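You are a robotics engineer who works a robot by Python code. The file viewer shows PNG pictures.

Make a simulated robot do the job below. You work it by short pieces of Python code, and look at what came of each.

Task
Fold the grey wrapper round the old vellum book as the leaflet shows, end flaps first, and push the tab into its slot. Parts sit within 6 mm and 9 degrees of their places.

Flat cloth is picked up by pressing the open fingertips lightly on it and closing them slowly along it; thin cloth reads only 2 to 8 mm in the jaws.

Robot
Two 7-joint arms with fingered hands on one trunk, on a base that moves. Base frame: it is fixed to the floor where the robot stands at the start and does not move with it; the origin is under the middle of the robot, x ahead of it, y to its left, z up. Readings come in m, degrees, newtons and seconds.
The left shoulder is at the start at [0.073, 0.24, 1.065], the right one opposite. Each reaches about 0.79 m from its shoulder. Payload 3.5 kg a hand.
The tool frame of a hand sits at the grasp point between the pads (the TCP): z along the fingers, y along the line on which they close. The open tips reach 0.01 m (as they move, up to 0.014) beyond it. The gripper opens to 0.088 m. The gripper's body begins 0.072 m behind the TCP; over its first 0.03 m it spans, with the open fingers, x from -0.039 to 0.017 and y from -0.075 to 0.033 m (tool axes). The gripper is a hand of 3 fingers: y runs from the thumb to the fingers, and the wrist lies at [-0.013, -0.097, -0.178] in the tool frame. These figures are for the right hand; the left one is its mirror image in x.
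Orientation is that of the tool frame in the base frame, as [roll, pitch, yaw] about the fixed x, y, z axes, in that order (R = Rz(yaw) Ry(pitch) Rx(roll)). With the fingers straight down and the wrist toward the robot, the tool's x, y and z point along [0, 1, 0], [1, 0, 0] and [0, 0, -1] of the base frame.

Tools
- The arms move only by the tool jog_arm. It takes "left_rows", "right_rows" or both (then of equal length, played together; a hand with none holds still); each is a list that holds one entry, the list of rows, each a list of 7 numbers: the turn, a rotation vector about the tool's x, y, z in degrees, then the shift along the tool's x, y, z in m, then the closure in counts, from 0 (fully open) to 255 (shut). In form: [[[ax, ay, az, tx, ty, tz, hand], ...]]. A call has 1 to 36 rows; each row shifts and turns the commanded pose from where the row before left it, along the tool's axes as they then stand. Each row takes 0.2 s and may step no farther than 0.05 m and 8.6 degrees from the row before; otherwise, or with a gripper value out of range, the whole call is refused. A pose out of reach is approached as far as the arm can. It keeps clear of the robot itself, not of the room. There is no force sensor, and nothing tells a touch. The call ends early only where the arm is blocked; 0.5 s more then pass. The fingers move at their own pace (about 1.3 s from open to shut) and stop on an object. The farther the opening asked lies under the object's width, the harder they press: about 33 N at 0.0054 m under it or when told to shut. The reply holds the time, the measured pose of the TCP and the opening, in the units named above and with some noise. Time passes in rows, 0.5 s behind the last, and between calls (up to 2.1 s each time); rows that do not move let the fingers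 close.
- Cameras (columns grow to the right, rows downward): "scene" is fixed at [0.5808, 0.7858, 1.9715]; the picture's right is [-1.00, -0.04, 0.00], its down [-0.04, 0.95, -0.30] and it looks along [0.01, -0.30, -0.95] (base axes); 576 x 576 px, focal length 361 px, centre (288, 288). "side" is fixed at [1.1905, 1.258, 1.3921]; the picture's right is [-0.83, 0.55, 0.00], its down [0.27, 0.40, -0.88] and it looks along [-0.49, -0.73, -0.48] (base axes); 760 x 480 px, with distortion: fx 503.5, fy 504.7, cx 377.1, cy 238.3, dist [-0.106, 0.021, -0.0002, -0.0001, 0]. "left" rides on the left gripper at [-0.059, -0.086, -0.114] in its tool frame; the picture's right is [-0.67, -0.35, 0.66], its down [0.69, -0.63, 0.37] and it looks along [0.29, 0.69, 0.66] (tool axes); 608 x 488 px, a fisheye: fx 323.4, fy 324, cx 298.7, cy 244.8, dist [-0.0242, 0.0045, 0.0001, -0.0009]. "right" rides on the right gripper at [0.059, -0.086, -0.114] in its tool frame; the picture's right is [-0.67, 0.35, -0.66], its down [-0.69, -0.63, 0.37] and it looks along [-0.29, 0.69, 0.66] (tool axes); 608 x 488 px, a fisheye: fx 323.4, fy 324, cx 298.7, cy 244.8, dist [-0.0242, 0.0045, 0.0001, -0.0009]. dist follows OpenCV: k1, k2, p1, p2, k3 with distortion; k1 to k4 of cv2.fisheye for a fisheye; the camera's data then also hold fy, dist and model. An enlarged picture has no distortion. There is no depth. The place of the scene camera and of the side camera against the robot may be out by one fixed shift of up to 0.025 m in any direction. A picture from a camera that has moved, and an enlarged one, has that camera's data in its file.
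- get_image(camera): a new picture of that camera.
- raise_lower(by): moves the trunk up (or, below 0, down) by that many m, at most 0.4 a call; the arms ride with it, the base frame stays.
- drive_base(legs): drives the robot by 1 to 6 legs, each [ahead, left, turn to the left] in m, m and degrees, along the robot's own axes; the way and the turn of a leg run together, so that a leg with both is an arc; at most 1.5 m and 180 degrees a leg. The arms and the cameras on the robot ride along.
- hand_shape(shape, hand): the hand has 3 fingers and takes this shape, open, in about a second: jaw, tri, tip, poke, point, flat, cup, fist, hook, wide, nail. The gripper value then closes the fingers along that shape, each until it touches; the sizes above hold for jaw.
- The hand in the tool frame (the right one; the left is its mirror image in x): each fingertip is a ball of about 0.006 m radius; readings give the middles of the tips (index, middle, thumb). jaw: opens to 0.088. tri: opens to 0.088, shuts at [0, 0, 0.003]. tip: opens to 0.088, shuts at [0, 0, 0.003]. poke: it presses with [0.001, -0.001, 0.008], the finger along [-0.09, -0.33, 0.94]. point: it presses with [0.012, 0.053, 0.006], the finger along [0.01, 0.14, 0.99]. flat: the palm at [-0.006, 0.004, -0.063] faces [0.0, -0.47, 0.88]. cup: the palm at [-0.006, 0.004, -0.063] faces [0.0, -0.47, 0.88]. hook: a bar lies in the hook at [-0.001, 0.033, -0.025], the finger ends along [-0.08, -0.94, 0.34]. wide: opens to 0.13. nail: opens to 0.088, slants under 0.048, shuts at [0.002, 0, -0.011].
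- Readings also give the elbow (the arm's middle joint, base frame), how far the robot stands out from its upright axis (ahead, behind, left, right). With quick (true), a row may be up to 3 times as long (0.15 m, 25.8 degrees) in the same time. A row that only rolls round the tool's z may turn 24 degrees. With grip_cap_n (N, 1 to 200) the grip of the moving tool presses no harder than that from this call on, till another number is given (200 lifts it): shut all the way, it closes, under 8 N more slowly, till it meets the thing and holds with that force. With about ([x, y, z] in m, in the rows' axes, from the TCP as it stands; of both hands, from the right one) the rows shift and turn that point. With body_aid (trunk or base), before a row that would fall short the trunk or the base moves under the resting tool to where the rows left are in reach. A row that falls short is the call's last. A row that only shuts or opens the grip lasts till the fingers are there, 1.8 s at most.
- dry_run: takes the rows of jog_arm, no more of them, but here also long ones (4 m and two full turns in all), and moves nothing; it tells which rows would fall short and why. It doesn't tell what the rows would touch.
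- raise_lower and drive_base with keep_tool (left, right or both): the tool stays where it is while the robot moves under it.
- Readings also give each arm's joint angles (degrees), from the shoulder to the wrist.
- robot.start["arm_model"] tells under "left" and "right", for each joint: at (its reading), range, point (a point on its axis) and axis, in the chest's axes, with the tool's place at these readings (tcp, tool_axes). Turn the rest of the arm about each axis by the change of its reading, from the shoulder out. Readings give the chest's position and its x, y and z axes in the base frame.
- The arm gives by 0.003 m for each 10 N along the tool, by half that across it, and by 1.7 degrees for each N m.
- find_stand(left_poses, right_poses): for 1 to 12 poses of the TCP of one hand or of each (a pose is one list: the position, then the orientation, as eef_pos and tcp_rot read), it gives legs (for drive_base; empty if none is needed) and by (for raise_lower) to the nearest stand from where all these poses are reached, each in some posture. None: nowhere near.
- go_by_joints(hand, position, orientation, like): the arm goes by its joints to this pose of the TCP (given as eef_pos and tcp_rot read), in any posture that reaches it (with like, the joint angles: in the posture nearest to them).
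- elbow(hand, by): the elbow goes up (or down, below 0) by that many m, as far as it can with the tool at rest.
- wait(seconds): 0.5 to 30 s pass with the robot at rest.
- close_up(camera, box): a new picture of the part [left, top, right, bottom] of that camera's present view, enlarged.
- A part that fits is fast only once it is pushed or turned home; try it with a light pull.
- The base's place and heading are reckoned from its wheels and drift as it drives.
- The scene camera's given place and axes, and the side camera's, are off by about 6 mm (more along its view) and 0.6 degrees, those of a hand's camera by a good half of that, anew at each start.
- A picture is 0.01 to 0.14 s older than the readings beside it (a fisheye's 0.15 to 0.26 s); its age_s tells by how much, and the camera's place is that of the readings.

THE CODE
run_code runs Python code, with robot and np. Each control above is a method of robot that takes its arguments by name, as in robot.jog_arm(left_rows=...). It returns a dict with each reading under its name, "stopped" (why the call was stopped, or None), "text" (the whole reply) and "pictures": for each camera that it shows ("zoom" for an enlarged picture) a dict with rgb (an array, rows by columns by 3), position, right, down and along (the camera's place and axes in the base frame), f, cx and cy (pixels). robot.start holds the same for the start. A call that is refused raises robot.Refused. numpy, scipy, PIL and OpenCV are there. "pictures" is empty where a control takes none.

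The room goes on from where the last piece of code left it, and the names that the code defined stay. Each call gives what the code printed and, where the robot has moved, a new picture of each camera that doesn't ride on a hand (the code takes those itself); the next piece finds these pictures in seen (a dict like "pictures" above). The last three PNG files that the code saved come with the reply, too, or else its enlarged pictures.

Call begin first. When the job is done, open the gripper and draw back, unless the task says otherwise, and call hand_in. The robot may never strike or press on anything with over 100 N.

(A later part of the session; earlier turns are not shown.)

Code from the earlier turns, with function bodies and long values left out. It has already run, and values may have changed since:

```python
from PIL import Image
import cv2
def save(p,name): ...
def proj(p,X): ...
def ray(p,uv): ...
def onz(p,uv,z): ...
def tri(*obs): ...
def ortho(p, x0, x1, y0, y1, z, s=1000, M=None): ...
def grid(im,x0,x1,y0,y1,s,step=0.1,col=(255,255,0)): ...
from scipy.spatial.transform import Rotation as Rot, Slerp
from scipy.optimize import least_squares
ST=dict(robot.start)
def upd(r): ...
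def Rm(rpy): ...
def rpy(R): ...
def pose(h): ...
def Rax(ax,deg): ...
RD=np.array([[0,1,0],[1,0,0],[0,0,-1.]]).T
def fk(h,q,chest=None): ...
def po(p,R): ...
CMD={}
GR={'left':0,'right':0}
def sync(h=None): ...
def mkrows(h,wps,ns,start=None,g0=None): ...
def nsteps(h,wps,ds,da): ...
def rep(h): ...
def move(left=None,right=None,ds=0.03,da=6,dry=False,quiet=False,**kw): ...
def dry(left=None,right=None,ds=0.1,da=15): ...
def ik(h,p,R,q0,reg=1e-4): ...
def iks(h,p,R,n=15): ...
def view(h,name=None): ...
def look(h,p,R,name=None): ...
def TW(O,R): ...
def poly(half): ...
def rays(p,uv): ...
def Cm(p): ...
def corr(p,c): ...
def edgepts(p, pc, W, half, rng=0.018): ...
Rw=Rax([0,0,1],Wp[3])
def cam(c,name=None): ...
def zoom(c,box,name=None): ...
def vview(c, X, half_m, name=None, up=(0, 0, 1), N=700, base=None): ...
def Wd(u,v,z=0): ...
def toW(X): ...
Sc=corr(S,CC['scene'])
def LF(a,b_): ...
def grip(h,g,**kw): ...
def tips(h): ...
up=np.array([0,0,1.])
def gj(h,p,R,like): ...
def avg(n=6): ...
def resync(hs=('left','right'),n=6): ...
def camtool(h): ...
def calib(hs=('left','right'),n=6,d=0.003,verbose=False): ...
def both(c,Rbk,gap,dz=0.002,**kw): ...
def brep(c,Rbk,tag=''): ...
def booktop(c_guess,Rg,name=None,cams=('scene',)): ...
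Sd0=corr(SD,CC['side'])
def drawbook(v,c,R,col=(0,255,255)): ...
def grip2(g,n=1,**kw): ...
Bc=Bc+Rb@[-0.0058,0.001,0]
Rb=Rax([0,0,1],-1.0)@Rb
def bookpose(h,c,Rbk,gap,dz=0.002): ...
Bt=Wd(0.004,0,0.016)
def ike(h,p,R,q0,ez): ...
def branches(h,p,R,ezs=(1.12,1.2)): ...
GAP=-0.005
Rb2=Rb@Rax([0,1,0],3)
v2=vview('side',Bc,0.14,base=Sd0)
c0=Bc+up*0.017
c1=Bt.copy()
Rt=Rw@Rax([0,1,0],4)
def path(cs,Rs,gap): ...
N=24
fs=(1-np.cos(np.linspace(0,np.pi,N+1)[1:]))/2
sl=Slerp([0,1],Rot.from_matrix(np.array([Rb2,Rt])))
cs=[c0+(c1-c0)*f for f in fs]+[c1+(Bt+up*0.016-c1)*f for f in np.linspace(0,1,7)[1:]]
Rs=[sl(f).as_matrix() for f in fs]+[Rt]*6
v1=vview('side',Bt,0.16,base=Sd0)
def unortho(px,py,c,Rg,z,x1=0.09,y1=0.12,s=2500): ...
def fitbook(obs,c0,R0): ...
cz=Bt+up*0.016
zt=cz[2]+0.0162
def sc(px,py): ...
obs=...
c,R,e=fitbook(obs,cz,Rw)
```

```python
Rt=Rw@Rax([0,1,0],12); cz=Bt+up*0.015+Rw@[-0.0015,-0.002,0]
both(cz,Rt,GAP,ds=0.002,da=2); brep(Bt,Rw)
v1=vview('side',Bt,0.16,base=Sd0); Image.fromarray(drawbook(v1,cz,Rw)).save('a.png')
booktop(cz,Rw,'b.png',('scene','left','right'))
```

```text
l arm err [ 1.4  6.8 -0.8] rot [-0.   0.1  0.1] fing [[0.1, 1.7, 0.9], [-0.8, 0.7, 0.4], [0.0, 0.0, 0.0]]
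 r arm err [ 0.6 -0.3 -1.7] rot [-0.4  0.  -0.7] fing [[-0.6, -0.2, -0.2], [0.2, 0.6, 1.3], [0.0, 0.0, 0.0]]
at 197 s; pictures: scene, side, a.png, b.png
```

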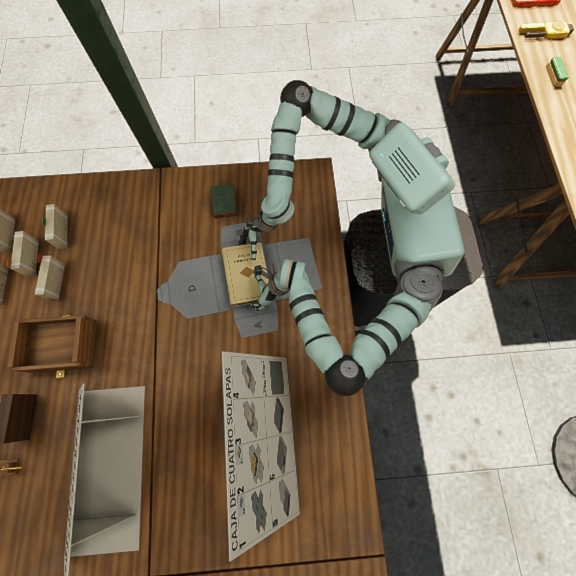

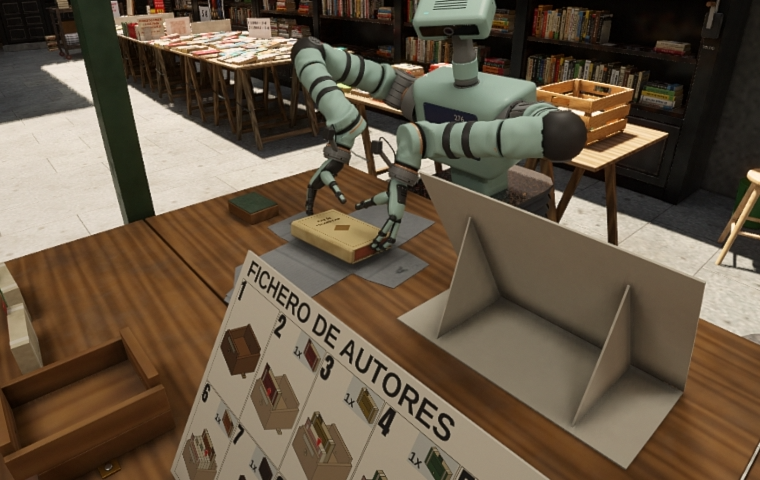

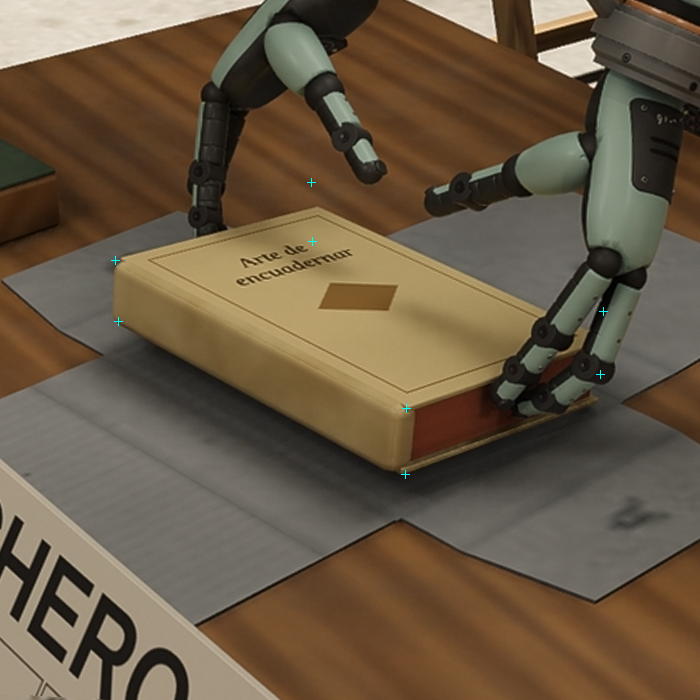

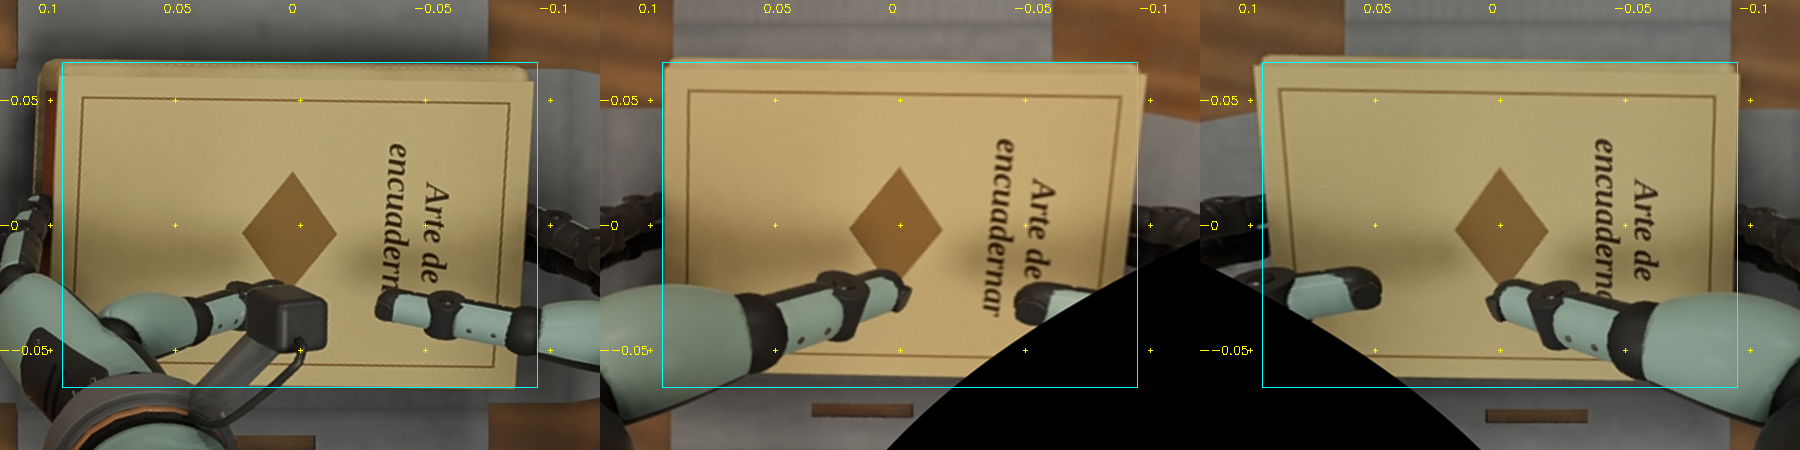

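```python
zt=cz[2]+0.0162
obs=[(v1,(598,400),(-.065,.095,-.015)),(v1,(401,471),(.059,.095,-.015)),(v1,(406,406),(.059,.095,.016)),(v1,(316,207),(-.065,-.095,.016)),(v1,(121,256),(.059,-.095,.016)),
(Sc,sc(533,81),(.059,-.095,.016)),(Sc,sc(59,75),(.059,.095,.016)),(Sc,sc(514,388),(-.065,-.095,.016))]
c,R,e=fitbook(obs,cz,Rw); print(toW(c).round(4),rpy(Rw.T@R).round(1),e)
print('fore bottom',toW(c+R@[-.065,.095,-.016]).round(4),toW(c+R@[-.065,-.095,-.016]).round(4))
```

```text
[0.0045 0.0009 0.0267] [ 0.3 -6.4 -0.7] 0.5602186081755667
fore bottom [-0.0572  0.0968  0.0041] [-0.0595 -0.0932  0.0031]
at 197 s; pictures: none, as the robot has not moved
```

```python
Rt=Rw@Rax([0,0,1],0.7)@Rax([0,1,0],15); cz=cz+Rw@[-0.0018,-0.001,-0.002]
both(cz,Rt,GAP,ds=0.001,da=1)
cz=cz+Rw@[0,0,-0.0095]
both(cz,Rt,GAP,ds=0.002,da=1); brep(Bt,Rw)
v1=vview('side',Bt,0.16,base=Sd0); Image.fromarray(drawbook(v1,Bt,Rw)).save('a.png')
booktop(Bt,Rw,'b.png',('scene','left','right'))
```

```text
l arm err [ 1.2  6.4 -0.7] rot [0.4 0.  0.2] fing [[-0.1, 1.6, 0.3], [-0.6, 0.2, 0.0], [0.0, 0.0, 0.0]]
 r arm err [ 0.  -2.  -0.4] rot [-0.9 -0.  -0.4] fing [[1.5, -0.2, -0.9], [0.5, 0.3, 1.2], [0.0, 0.0, 0.0]]
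at 200 s; pictures: scene, side, a.png, b.png
```

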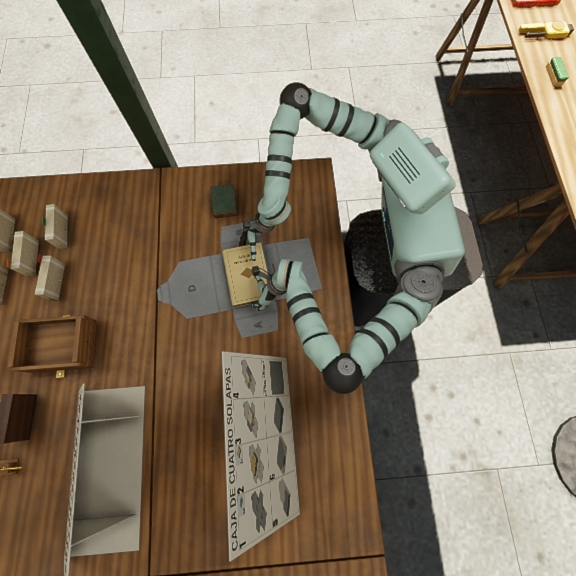

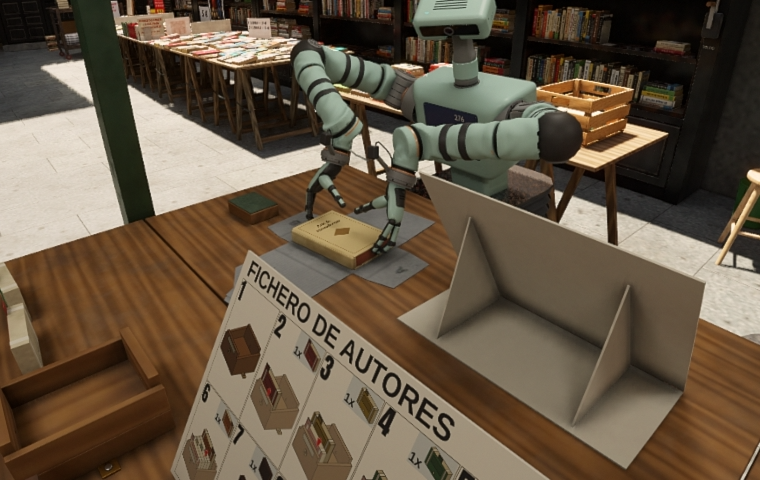

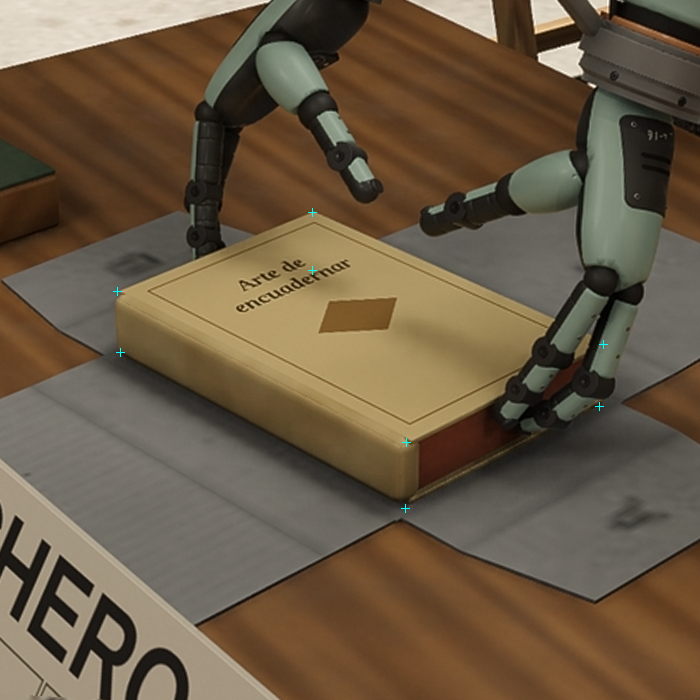

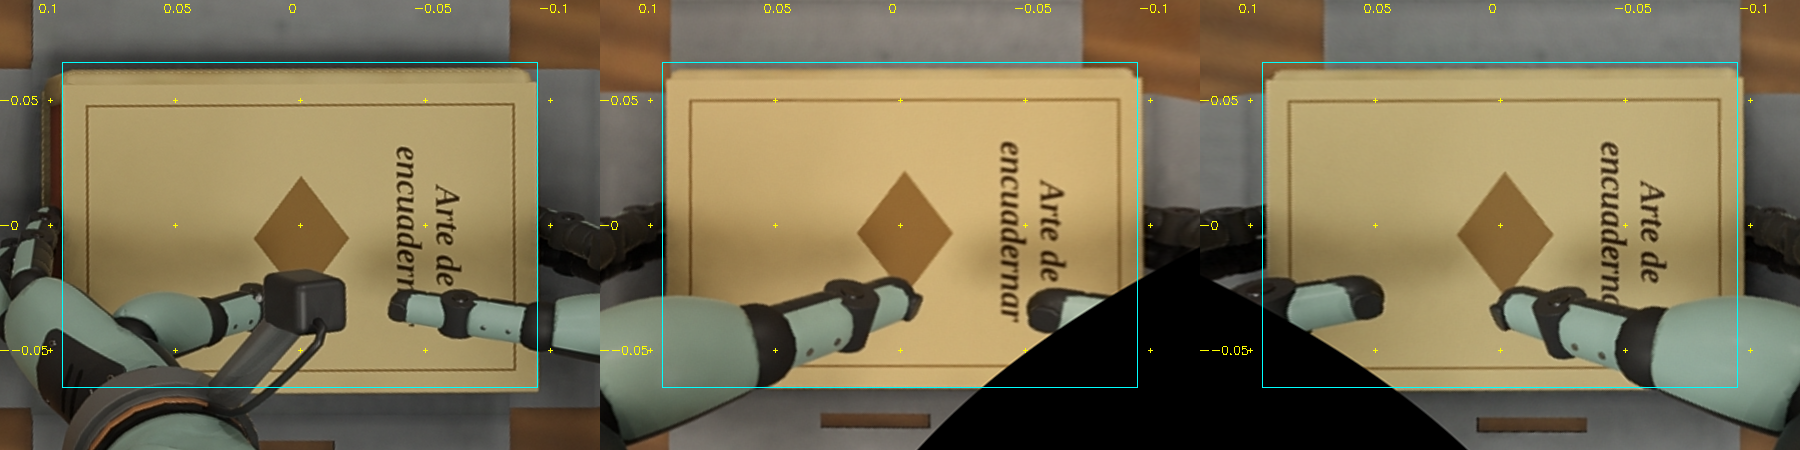

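```python
cz=cz+Rw@[0.001,0,-0.001]
both(cz,Rt,GAP,ds=0.001)
both(cz,Rt,0.008,ds=0.0012); brep(Bt,Rw)
both(cz+up*0.012,Rt,0.016,ds=0.004)
both(cz+up*0.10,Rt,0.03,ds=0.02)
v1=vview('side',Bt,0.16,base=Sd0); Image.fromarray(drawbook(v1,Bt,Rw)).save('a.png')
booktop(Bt,Rw,'b.png',('scene','left','right'))
```

```text
l arm err [ 2.7 -0.2 -1.1] rot [-0.   0.  -0.1] fing [[-0.1, 1.6, 0.3], [0.6, 0.0, 0.7], [0.0, 0.0, 0.0]]
 r arm err [ 1.5 -0.9  1. ] rot [-0.3 -0.1  0.2] fing [[0.2, -2.8, 0.5], [-0.5, 0.4, -0.4], [0.0, 0.0, 0.0]]
at 207 s; pictures: scene, side, a.png, b.png
```

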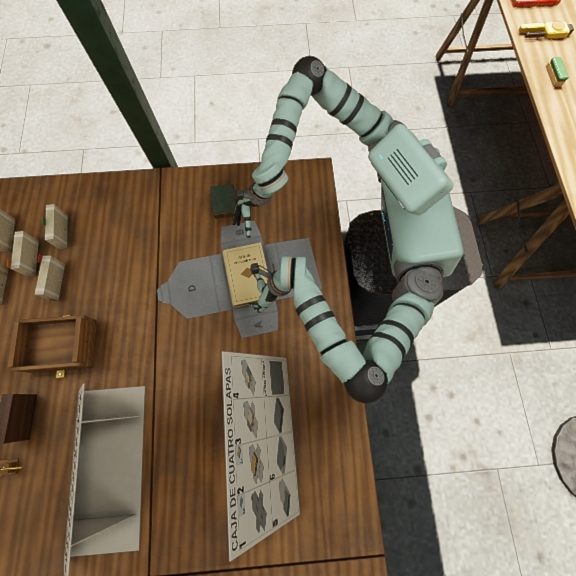

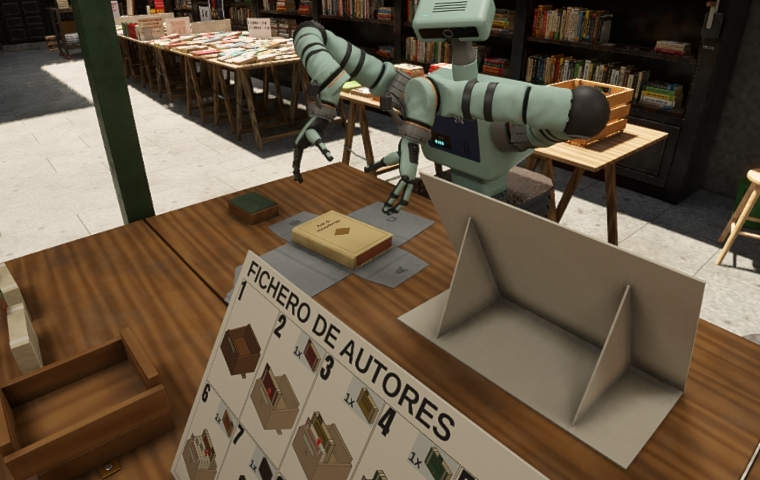

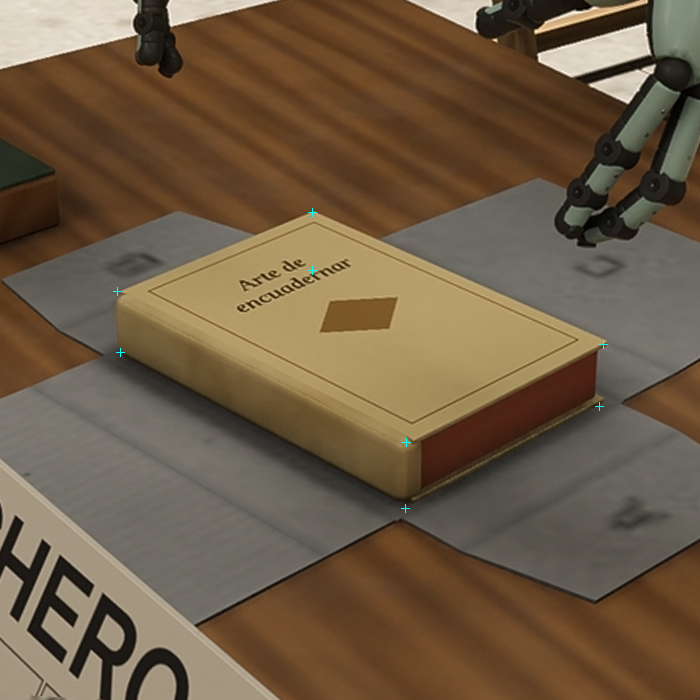

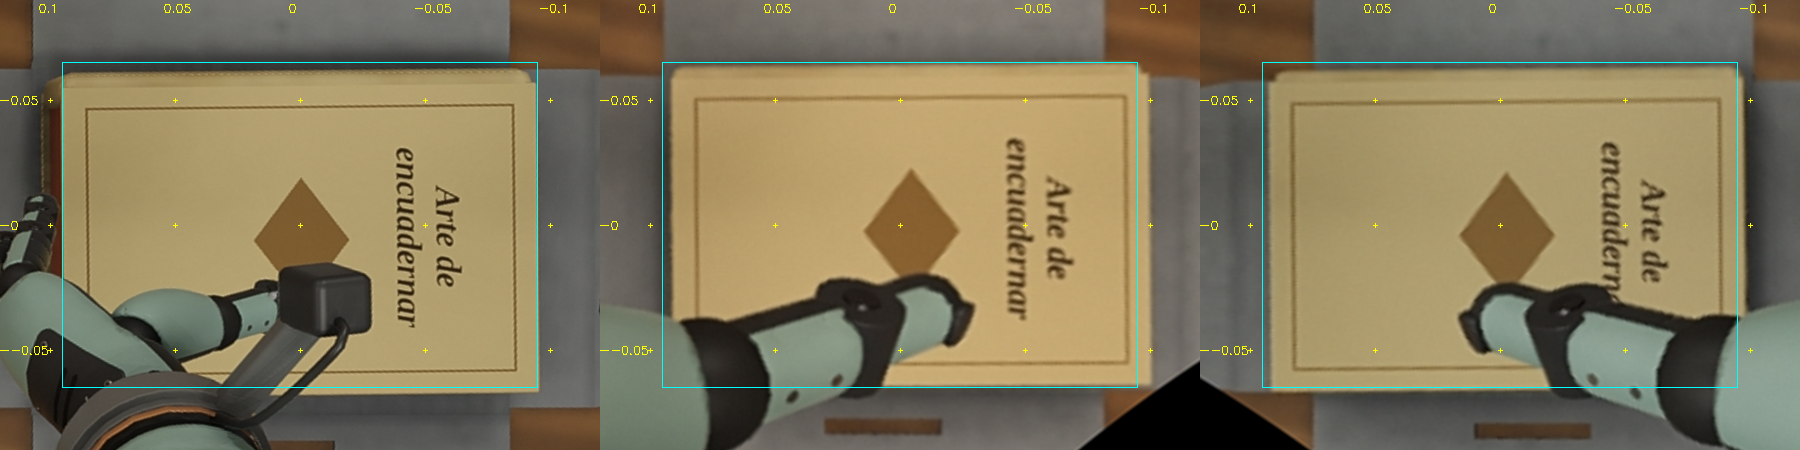

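```python
def RA(al,be=0,s=1): return Rw@Rax([0,1,0],-be)@Rax([1,0,0],-s*al)@Rax([0,0,1],s*90)@RD
for z in (0.01,0.1): branches('left',Wd(0,0.18,z),RA(10))
branches('left',Wd(0,0.05,0.05),RA(10))
move(right=(Wd(-0.02,-0.2,0.17),None))
move(left=(Wd(-0.02,0.14,0.12),RA(10)))
upd(robot.hand_shape(shape='nail',hand='left')); grip('left',125); upd(robot.wait(seconds=2)); print(ST['left_fingertips'],ST['left_opening'])
upd(robot.wait(seconds=1)); print(ST['left_fingertips'],ST['left_opening'])
t=tips('left'); print(toW(t))
vview('side',t[0]+up*0.015,0.045,'a.png',base=Sd0); vview('left',t[0],0.03,'b.png');
```

```text
[100, 63, -86, 99, 132, -128, -160] e0 m12 el[0.46, 0.71, 1.12] | [100, 63, -86, 99, -140, 128, -72] e0 m24 el[0.46, 0.71, 1.12]
   [123, 58, -119, 98, 131, -100, -176] e0 m-4 el[0.47, 0.67, 1.2] | [123, 58, -119, 98, -110, 100, -57] e0 m28 el[0.47, 0.67, 1.2]
   [98, 63, -67, 97, 172, -177, -123] e0 m-13 el[0.46, 0.71, 1.12] | [98, 63, -67, 97, 178, 177, -117] e0 m-14 el[0.46, 0.71, 1.12]
   [121, 65, -100, 97, 144, -127, -165] e0 m7 el[0.45, 0.69, 1.2] | [121, 65, -100, 97, -126, 127, -76] e0 m37 el[0.45, 0.69, 1.2]
   [106, 42, -80, 84, 148, -145, -141] e0 m16 el[0.52, 0.61, 1.12] | [106, 42, -80, 84, -148, 145, -77] e0 m16 el[0.52, 0.61, 1.12]
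   [125, 40, -110, 84, 146, -113, -166] e0 m6 el[0.51, 0.58, 1.2] | [125, 40, -110, 84, -108, 113, -60] e0 m37 el[0.51, 0.58, 1.2]
right pos [0.7415 0.2051 1.0295] err mm [-0.4 -3.1 -2.2] rot err [-0.2 -0.2  0.2] open 0.0878 q [132.2, 71.6, -102.5, 109.5, -103.1, 72.8, -55.1] elb [0.5061, -0.1085, 1.2371]
left pos [0.6561 0.5386 0.9816] err mm [ 1.5  1.8 -0.1] rot err [-0.5 -0.2  0.1] open 0.0826 q [126.6, 61.0, -101.0, 98.4, 151.1, -128.9, -158.9] elb [0.4542, 0.6717, 1.2214]
[[0.0004, 0.0275, -0.0112], [0.0075, -0.0032, -0.0395], [0.0001, -0.0291, -0.0113]] 0.044
[[0.0004, 0.0275, -0.0112], [0.0075, -0.0032, -0.0395], [0.0001, -0.0291, -0.0113]] 0.044
[[-0.01818079  0.170132    0.12729551]
 [-0.02533162  0.14504294  0.16066008]
 [-0.01788235  0.11447999  0.13761176]]
at 216 s; pictures: scene, side, a.png, b.png
```

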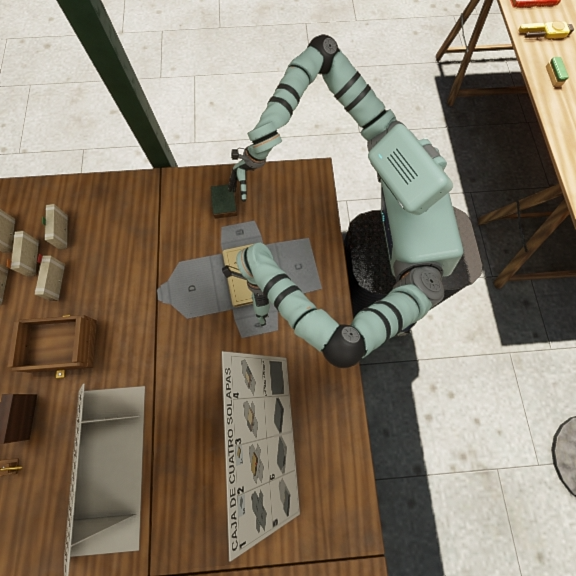

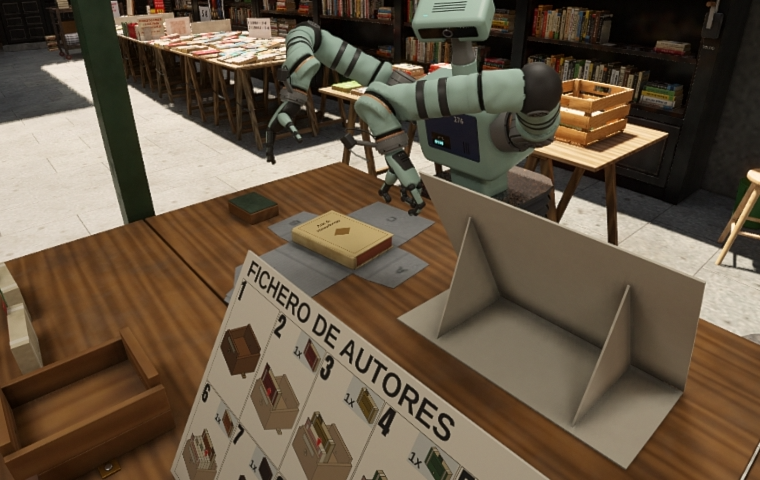

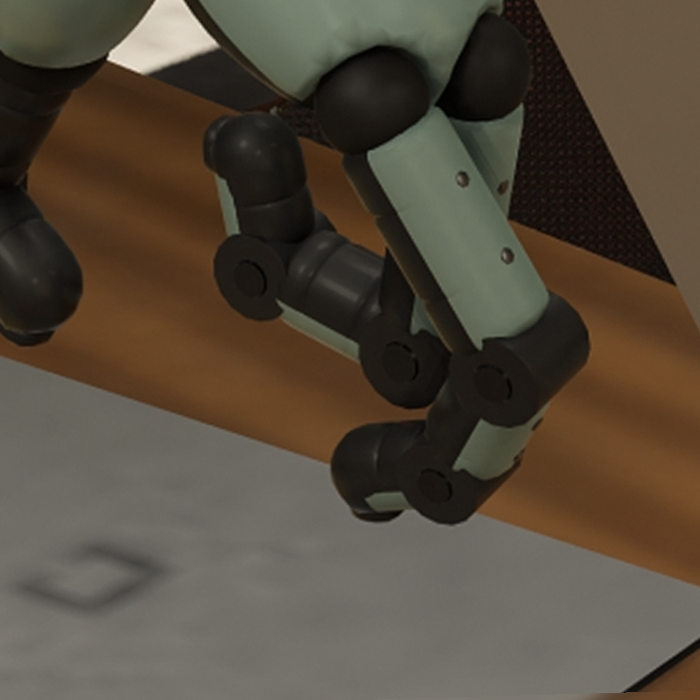

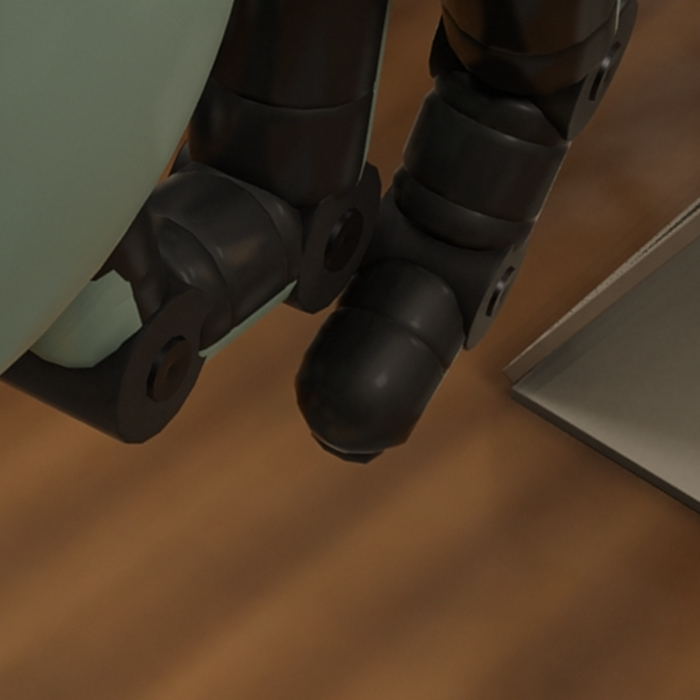

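```python
pr=Wd(0.05,-0.17,0.17); xd=Sd0['position']-pr; xd/=np.linalg.norm(xd)
yd=np.cross([0,0,-1.],xd); yd/=np.linalg.norm(yd); Rp=np.array([xd,yd,np.cross(xd,yd)]).T
print(Rp.round(2)); branches('right',pr,Rp)
move(left=(Wd(-0.08,0.18,0.12),None))
move(right=(pr,Rp))
upd(robot.hand_shape(shape='nail',hand='right')); grip('right',125); upd(robot.wait(seconds=2)); print(ST['right_fingertips'])
def prof(name):
    p,R=pose('right'); v=vview('side',p+R@[0,0.01,-0.025],0.05,up=-R[:,2],base=Sd0,N=1000); im=v['rgb'].copy()
    for t in tips('right'):
        u=proj(v,t); cv2.drawMarker(im,(int(u[0]),int(u[1])),(0,255,255),cv2.MARKER_CROSS,9,1)
    im=np.clip((im/255.)**0.6*255,0,255).astype(np.uint8); Image.fromarray(im).save(name)
prof('a.png')
GR['right']=0; upd(robot.hand_shape(shape='hook',hand='right')); upd(robot.wait(seconds=1)); print(ST['right_fingertips']); prof('b.png')
```

```text
[[ 0.34  0.93  0.12]
 [ 0.88 -0.36  0.31]
 [ 0.33  0.   -0.94]]
   [102, 50, -59, 94, 94, -109, 132] e0 m40 el[0.59, -0.04, 1.12] | [102, 50, -59, 94, -156, 109, -118] e0 m8 el[0.59, -0.04, 1.12]
   [121, 55, -88, 94, 99, -87, 130] e0 m42 el[0.56, -0.04, 1.2] | [121, 55, -88, 94, -132, 87, -100] e0 m32 el[0.56, -0.04, 1.2]
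left pos [0.5865 0.5621 0.9809] err mm [ 0.2  2.1 -0.8] rot err [-0.4 -0.3  0.1] open 0.044 q [130.8, 72.6, -103.9, 116.4, 151.1, -126.6, -154.5] elb [0.4058, 0.715, 1.2298]
right pos [0.8007 0.2546 1.0327] err mm [-1.2 -0.6  1. ] rot err [-0.2 -0.3  0. ] open 0.0878 q [137.6, 53.3, -111.2, 95.3, -115.2, 69.2, -90.9] elb [0.5351, -0.0181, 1.2604]
[[-0.0003, 0.0282, -0.0116], [-0.008, -0.0032, -0.0402], [-0.0007, -0.0282, -0.0113]]
[[0.0069, 0.0275, -0.0143], [-0.0088, 0.0313, -0.0091], [0.0408, 0.0399, -0.0351]]
at 226 s; pictures: scene, side, a.png, b.png
```

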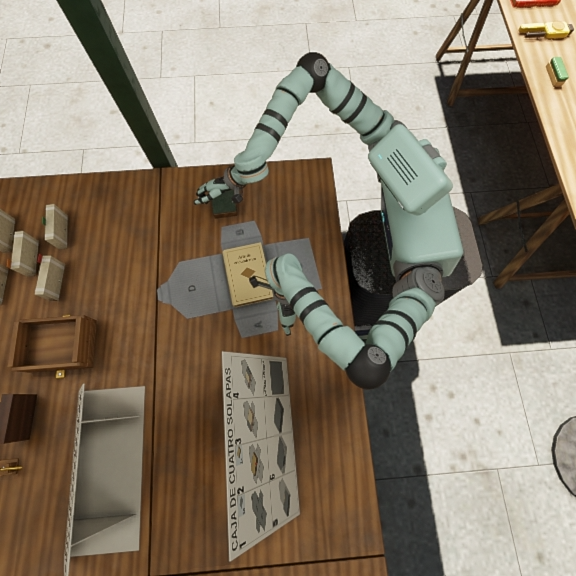

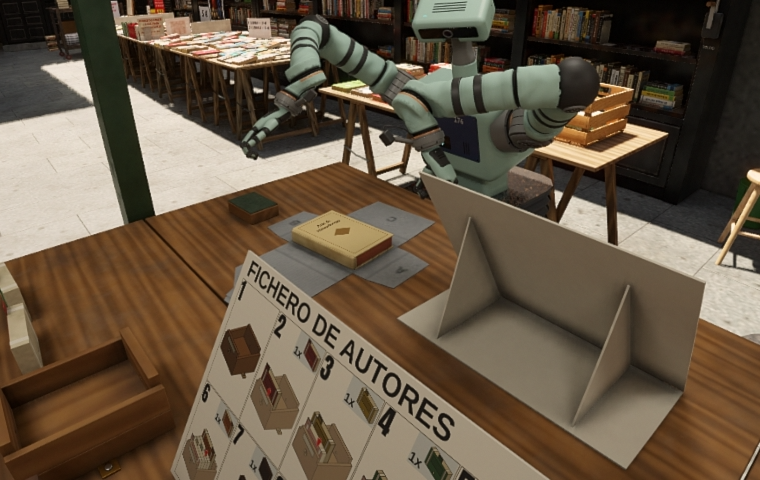

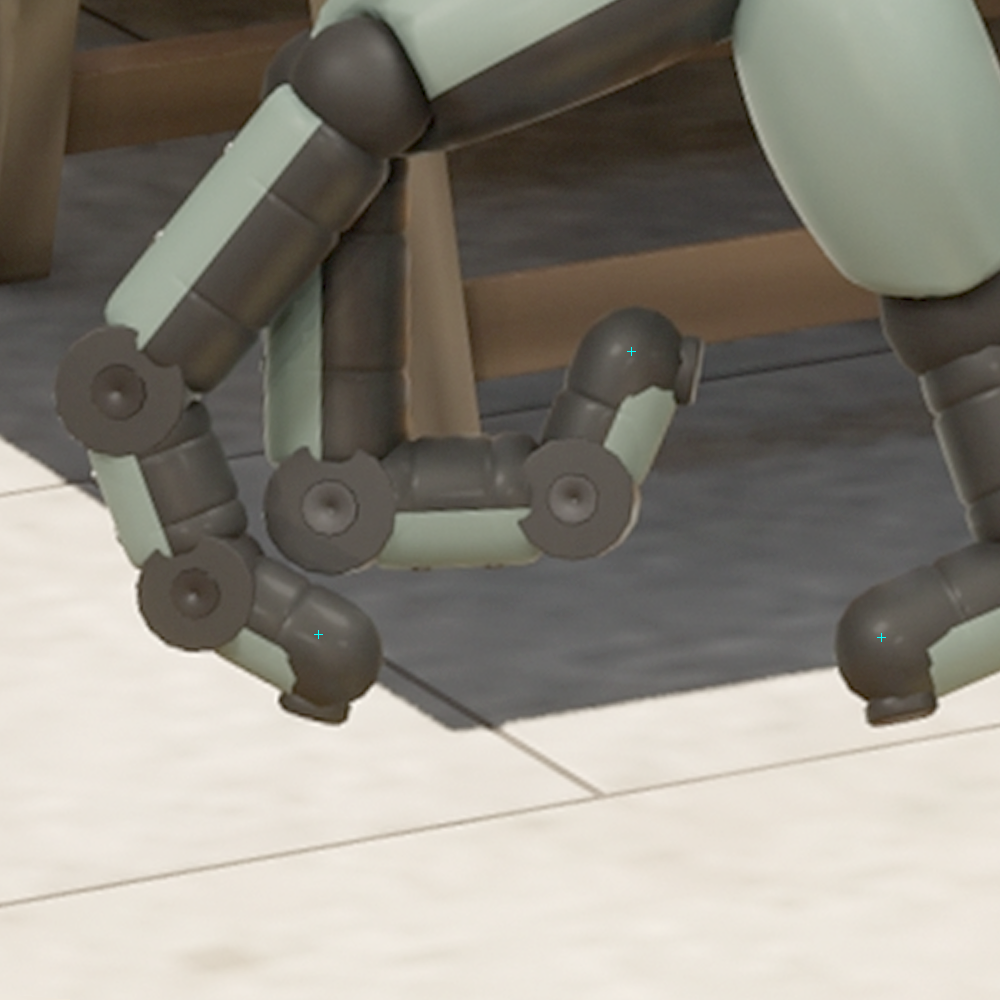

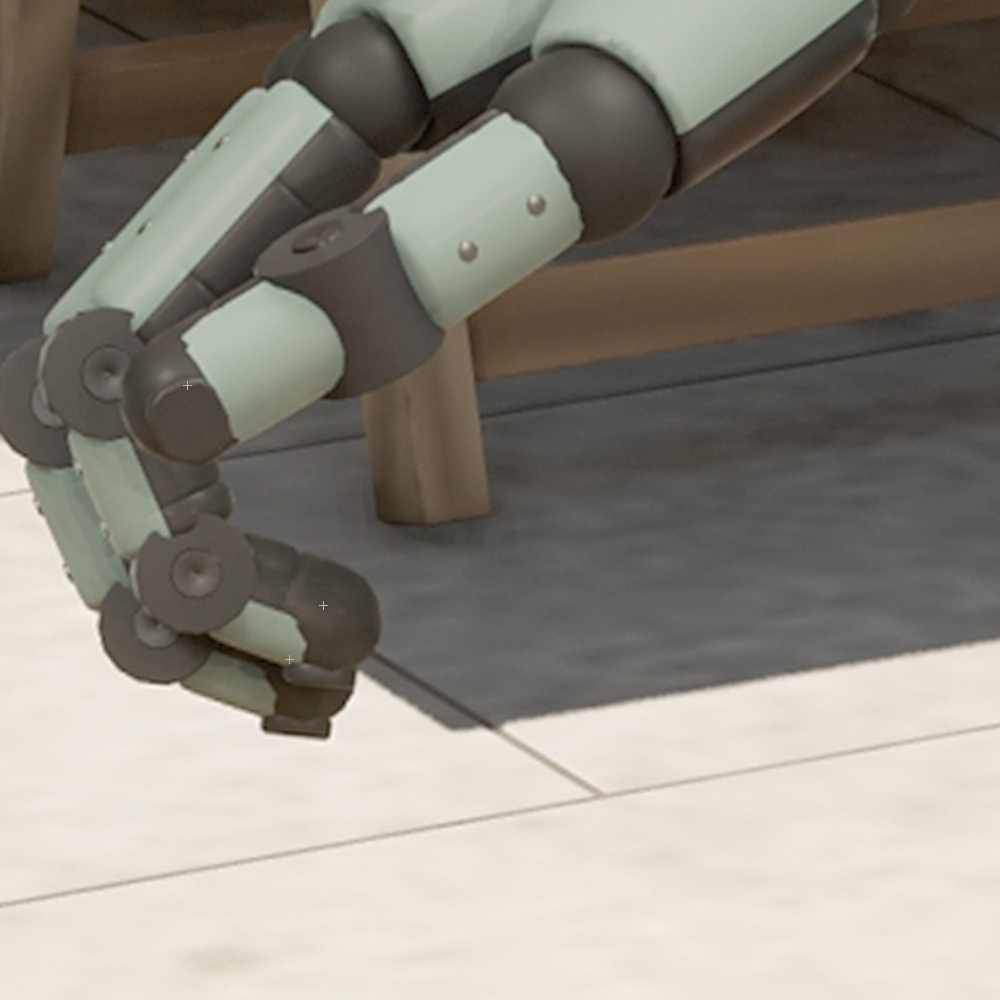

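```python
upd(robot.hand_shape(shape='jaw',hand='right')); GR['right']=0
move(right=(Wd(-0.05,-0.25,0.16),Rw@RD))
NT=np.array([0.0004,0.0275,-0.0112])
def tp(X,R,t=None): return (np.array(X)-R@(NT if t is None else t),R)
R8=RA(8)
move(left=[tp(Wd(-0.01,0.208,0.07),R8),tp(Wd(-0.01,0.208,0.016),R8)],ds=0.02)
calib(('left',),n=6)
move(left=tp(Wd(-0.01,0.208,0.012),R8))
print(ST['left_fingertips'],toW(tips('left')).round(4))
vview('side',Wd(-0.01,0.2,0.01),0.04,'a.png',base=Sd0); vview('left',Wd(-0.01,0.2,0.005),0.03,'b.png');
```

```text
right pos [0.7258 0.1512 1.0196] err mm [ 0.  -1.  -2.1] rot err [-0.1 -0.2 -0.2] open 0.082 q [143.0, 75.6, -116.1, 115.4, -109.8, 62.7, -134.7] elb [0.4741, -0.1218, 1.2544]
left pos [0.6544 0.5794 0.8705] err mm [-0.2  2.   0.1] rot err [ 0.1  0.1 -0.2] open 0.044 q [110.6, 62.4, -99.8, 101.4, 131.8, -119.3, -162.5] elb [0.4651, 0.6973, 1.1542]
left mean [ 1.39  1.47 -0.43 -0.06  0.04 -0.07  1.67  1.91 -0.22 -0.13  0.1  -0.07] sd [0.95 0.58 0.61 0.07 0.06 0.09 1.26 0.69 0.52 0.07 0.04 0.01]
left pos [0.6558 0.5779 0.868 ] err mm [1.2 0.5 1.6] rot err [ 0.1  0.1 -0.2] open 0.044 q [110.1, 62.0, -99.6, 101.2, 131.4, -119.1, -162.3] elb [0.4637, 0.6944, 1.1521]
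[[0.0004, 0.0275, -0.0112], [0.0075, -0.0032, -0.0395], [0.0001, -0.0291, -0.0113]] [[-0.0086  0.2082  0.0137]
 [-0.0157  0.1817  0.0459]
 [-0.0085  0.1521  0.0215]]
at 244 s; pictures: scene, side, a.png, b.png
```

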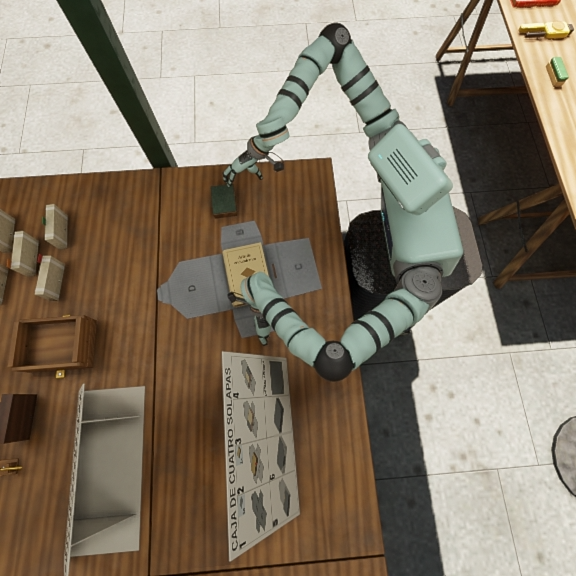

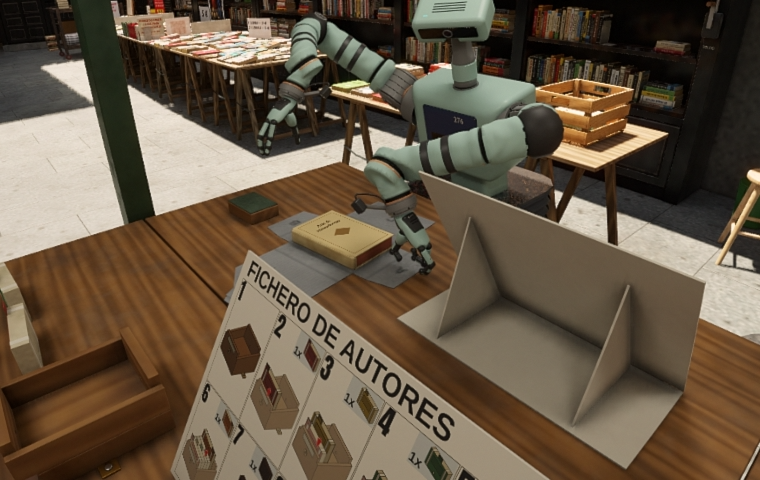

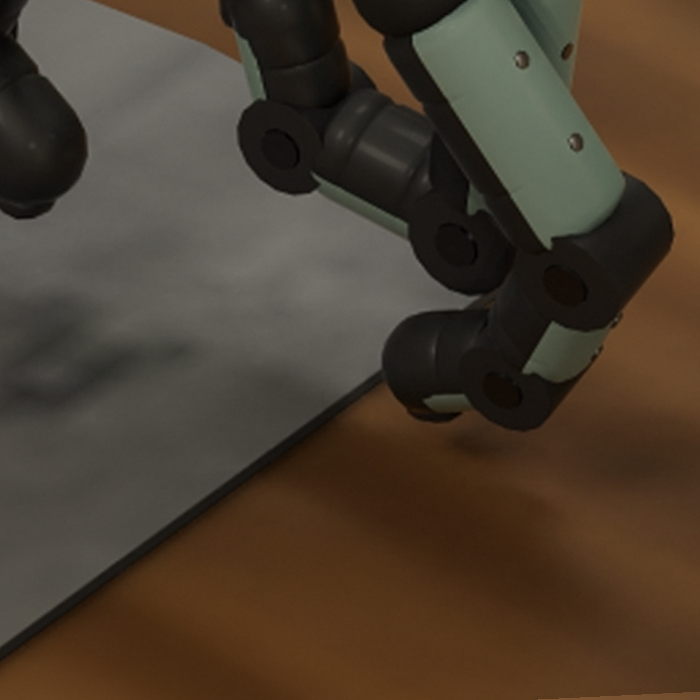

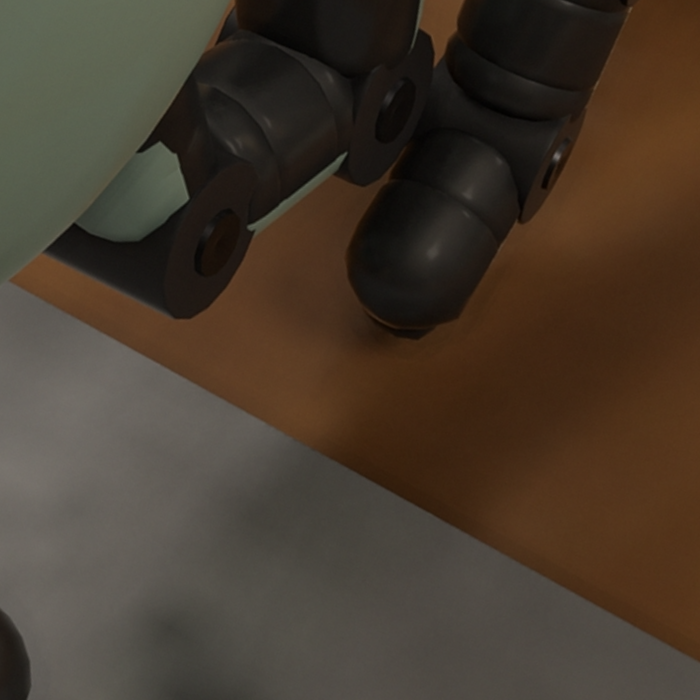

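```python
def frep(h,tag='',t0=None):
    p,R=pose(h); f=np.array(ST[h+'_fingertips'])
    print(tag,'arm',((p-CMD[h][0])@Rw*1000).round(1),'tip(cmd)',(toW(CMD[h][0]+CMD[h][1]@f[0])*1000).round(1),'f',(f[0]*1000).round(1),(f[2]*1000).round(1))
for z in (0.009,0.008,0.007,0.006,0.005,0.004,0.003):
    move(left=tp(Wd(-0.01,0.208,z),R8),quiet=True); frep('left',z)
    if np.linalg.norm(np.array(ST['left_fingertips'])[0]-NT)>0.0008: break
vview('side',Wd(-0.01,0.2,0.01),0.04,'a.png',base=Sd0); vview('left',Wd(-0.01,0.2,0.005),0.03,'b.png');
```

```text
0.009 arm [-0.7 -0.5 -1.4] tip(cmd) [-10. 208.   9.] f [  0.4  27.5 -11.2] [  0.1 -29.1 -11.3]
0.008 arm [-0.5 -0.5 -0.9] tip(cmd) [-10. 208.   8.] f [  0.4  27.5 -11.2] [  0.1 -29.1 -11.3]
0.007 arm [ 0.4 -0.2  1.3] tip(cmd) [-10. 208.   7.] f [  0.4  27.5 -11.2] [  0.1 -29.1 -11.3]
0.006 arm [ 0.5 -1.6 -1.2] tip(cmd) [-10. 208.   6.] f [  0.4  27.5 -11.2] [  0.1 -29.1 -11.3]
0.005 arm [0.3 0.1 0.7] tip(cmd) [-10. 208.   5.] f [  0.4  27.5 -11.2] [  0.1 -29.1 -11.3]
0.004 arm [0.3 0.3 1.2] tip(cmd) [-10. 208.   4.] f [  0.4  27.5 -11.2] [  0.1 -29.1 -11.3]
0.003 arm [0.2 0.3 2.3] tip(cmd) [-10. 208.   3.] f [  0.4  27.5 -11.2] [  0.1 -29.1 -11.3]
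at 254 s; pictures: scene, side, a.png, b.png
```

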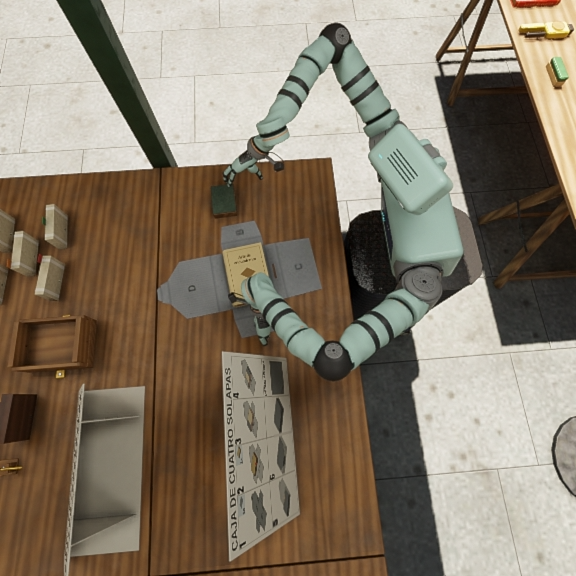

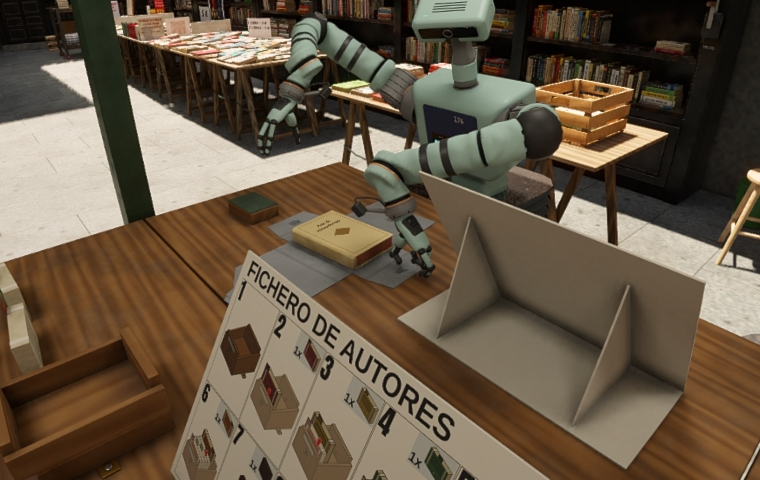

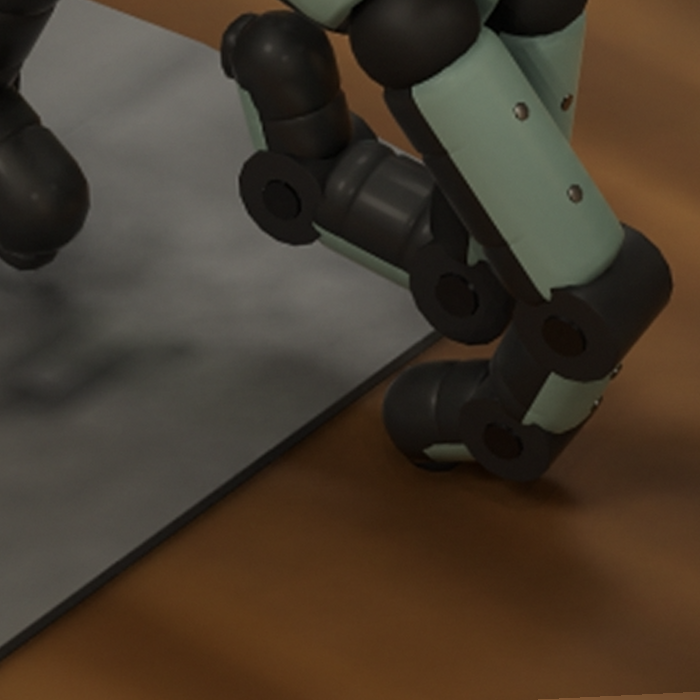

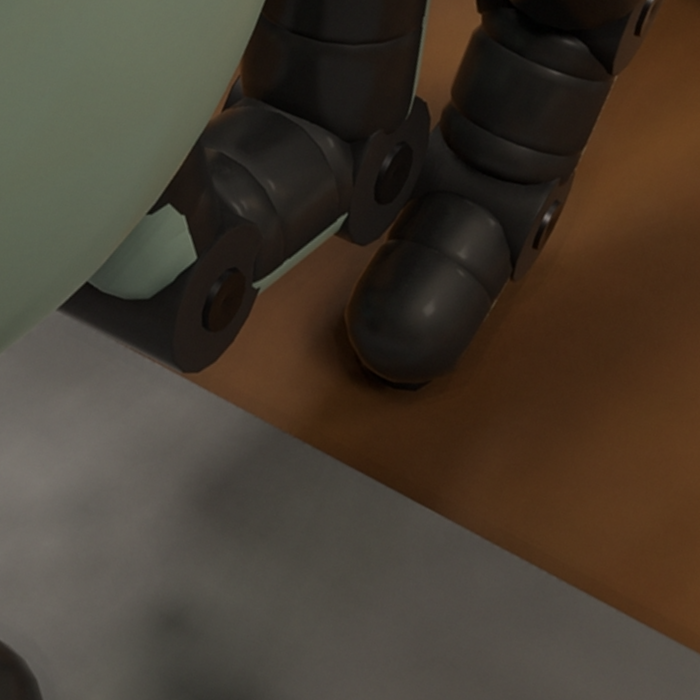

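```python
def gam(im,g=0.7): return np.clip((im/255.)**g*255,0,255).astype(np.uint8)
fr=[];fl=[]
move(left=tp(Wd(-0.01,0.208,0.0044),R8),quiet=True)
for v in (0.200,0.197,0.194):
    move(left=tp(Wd(-0.01,v,0.0044),R8),quiet=True,ds=0.0015); frep('left',v)
    fr.append(vview('side',Wd(-0.01,0.196,0.005),0.03,base=Sd0,N=500)['rgb']); fl.append(vview('left',Wd(-0.01,0.196,0.003),0.02,N=500)['rgb'])
Image.fromarray(gam(np.vstack([np.hstack(fr),np.hstack(fl)]))).save('a.png')
```

```text
0.2 arm [-0.3  0.5  0.5] tip(cmd) [ -9.2 199.9   3.7] f [ -0.4  27.5 -10.5] [  0.1 -29.1 -11.3]
0.197 arm [1.1 0.2 1.1] tip(cmd) [ -9.1 198.2   2.4] f [-0.5 29.  -9.4] [  0.1 -29.1 -11.3]
0.194 arm [-0.1  0.9 -0.5] tip(cmd) [ -9.8 196.4   3.3] f [  0.2  30.  -10.4] [  0.1 -29.1 -11.3]
at 266 s; pictures: scene, side, a.png
```

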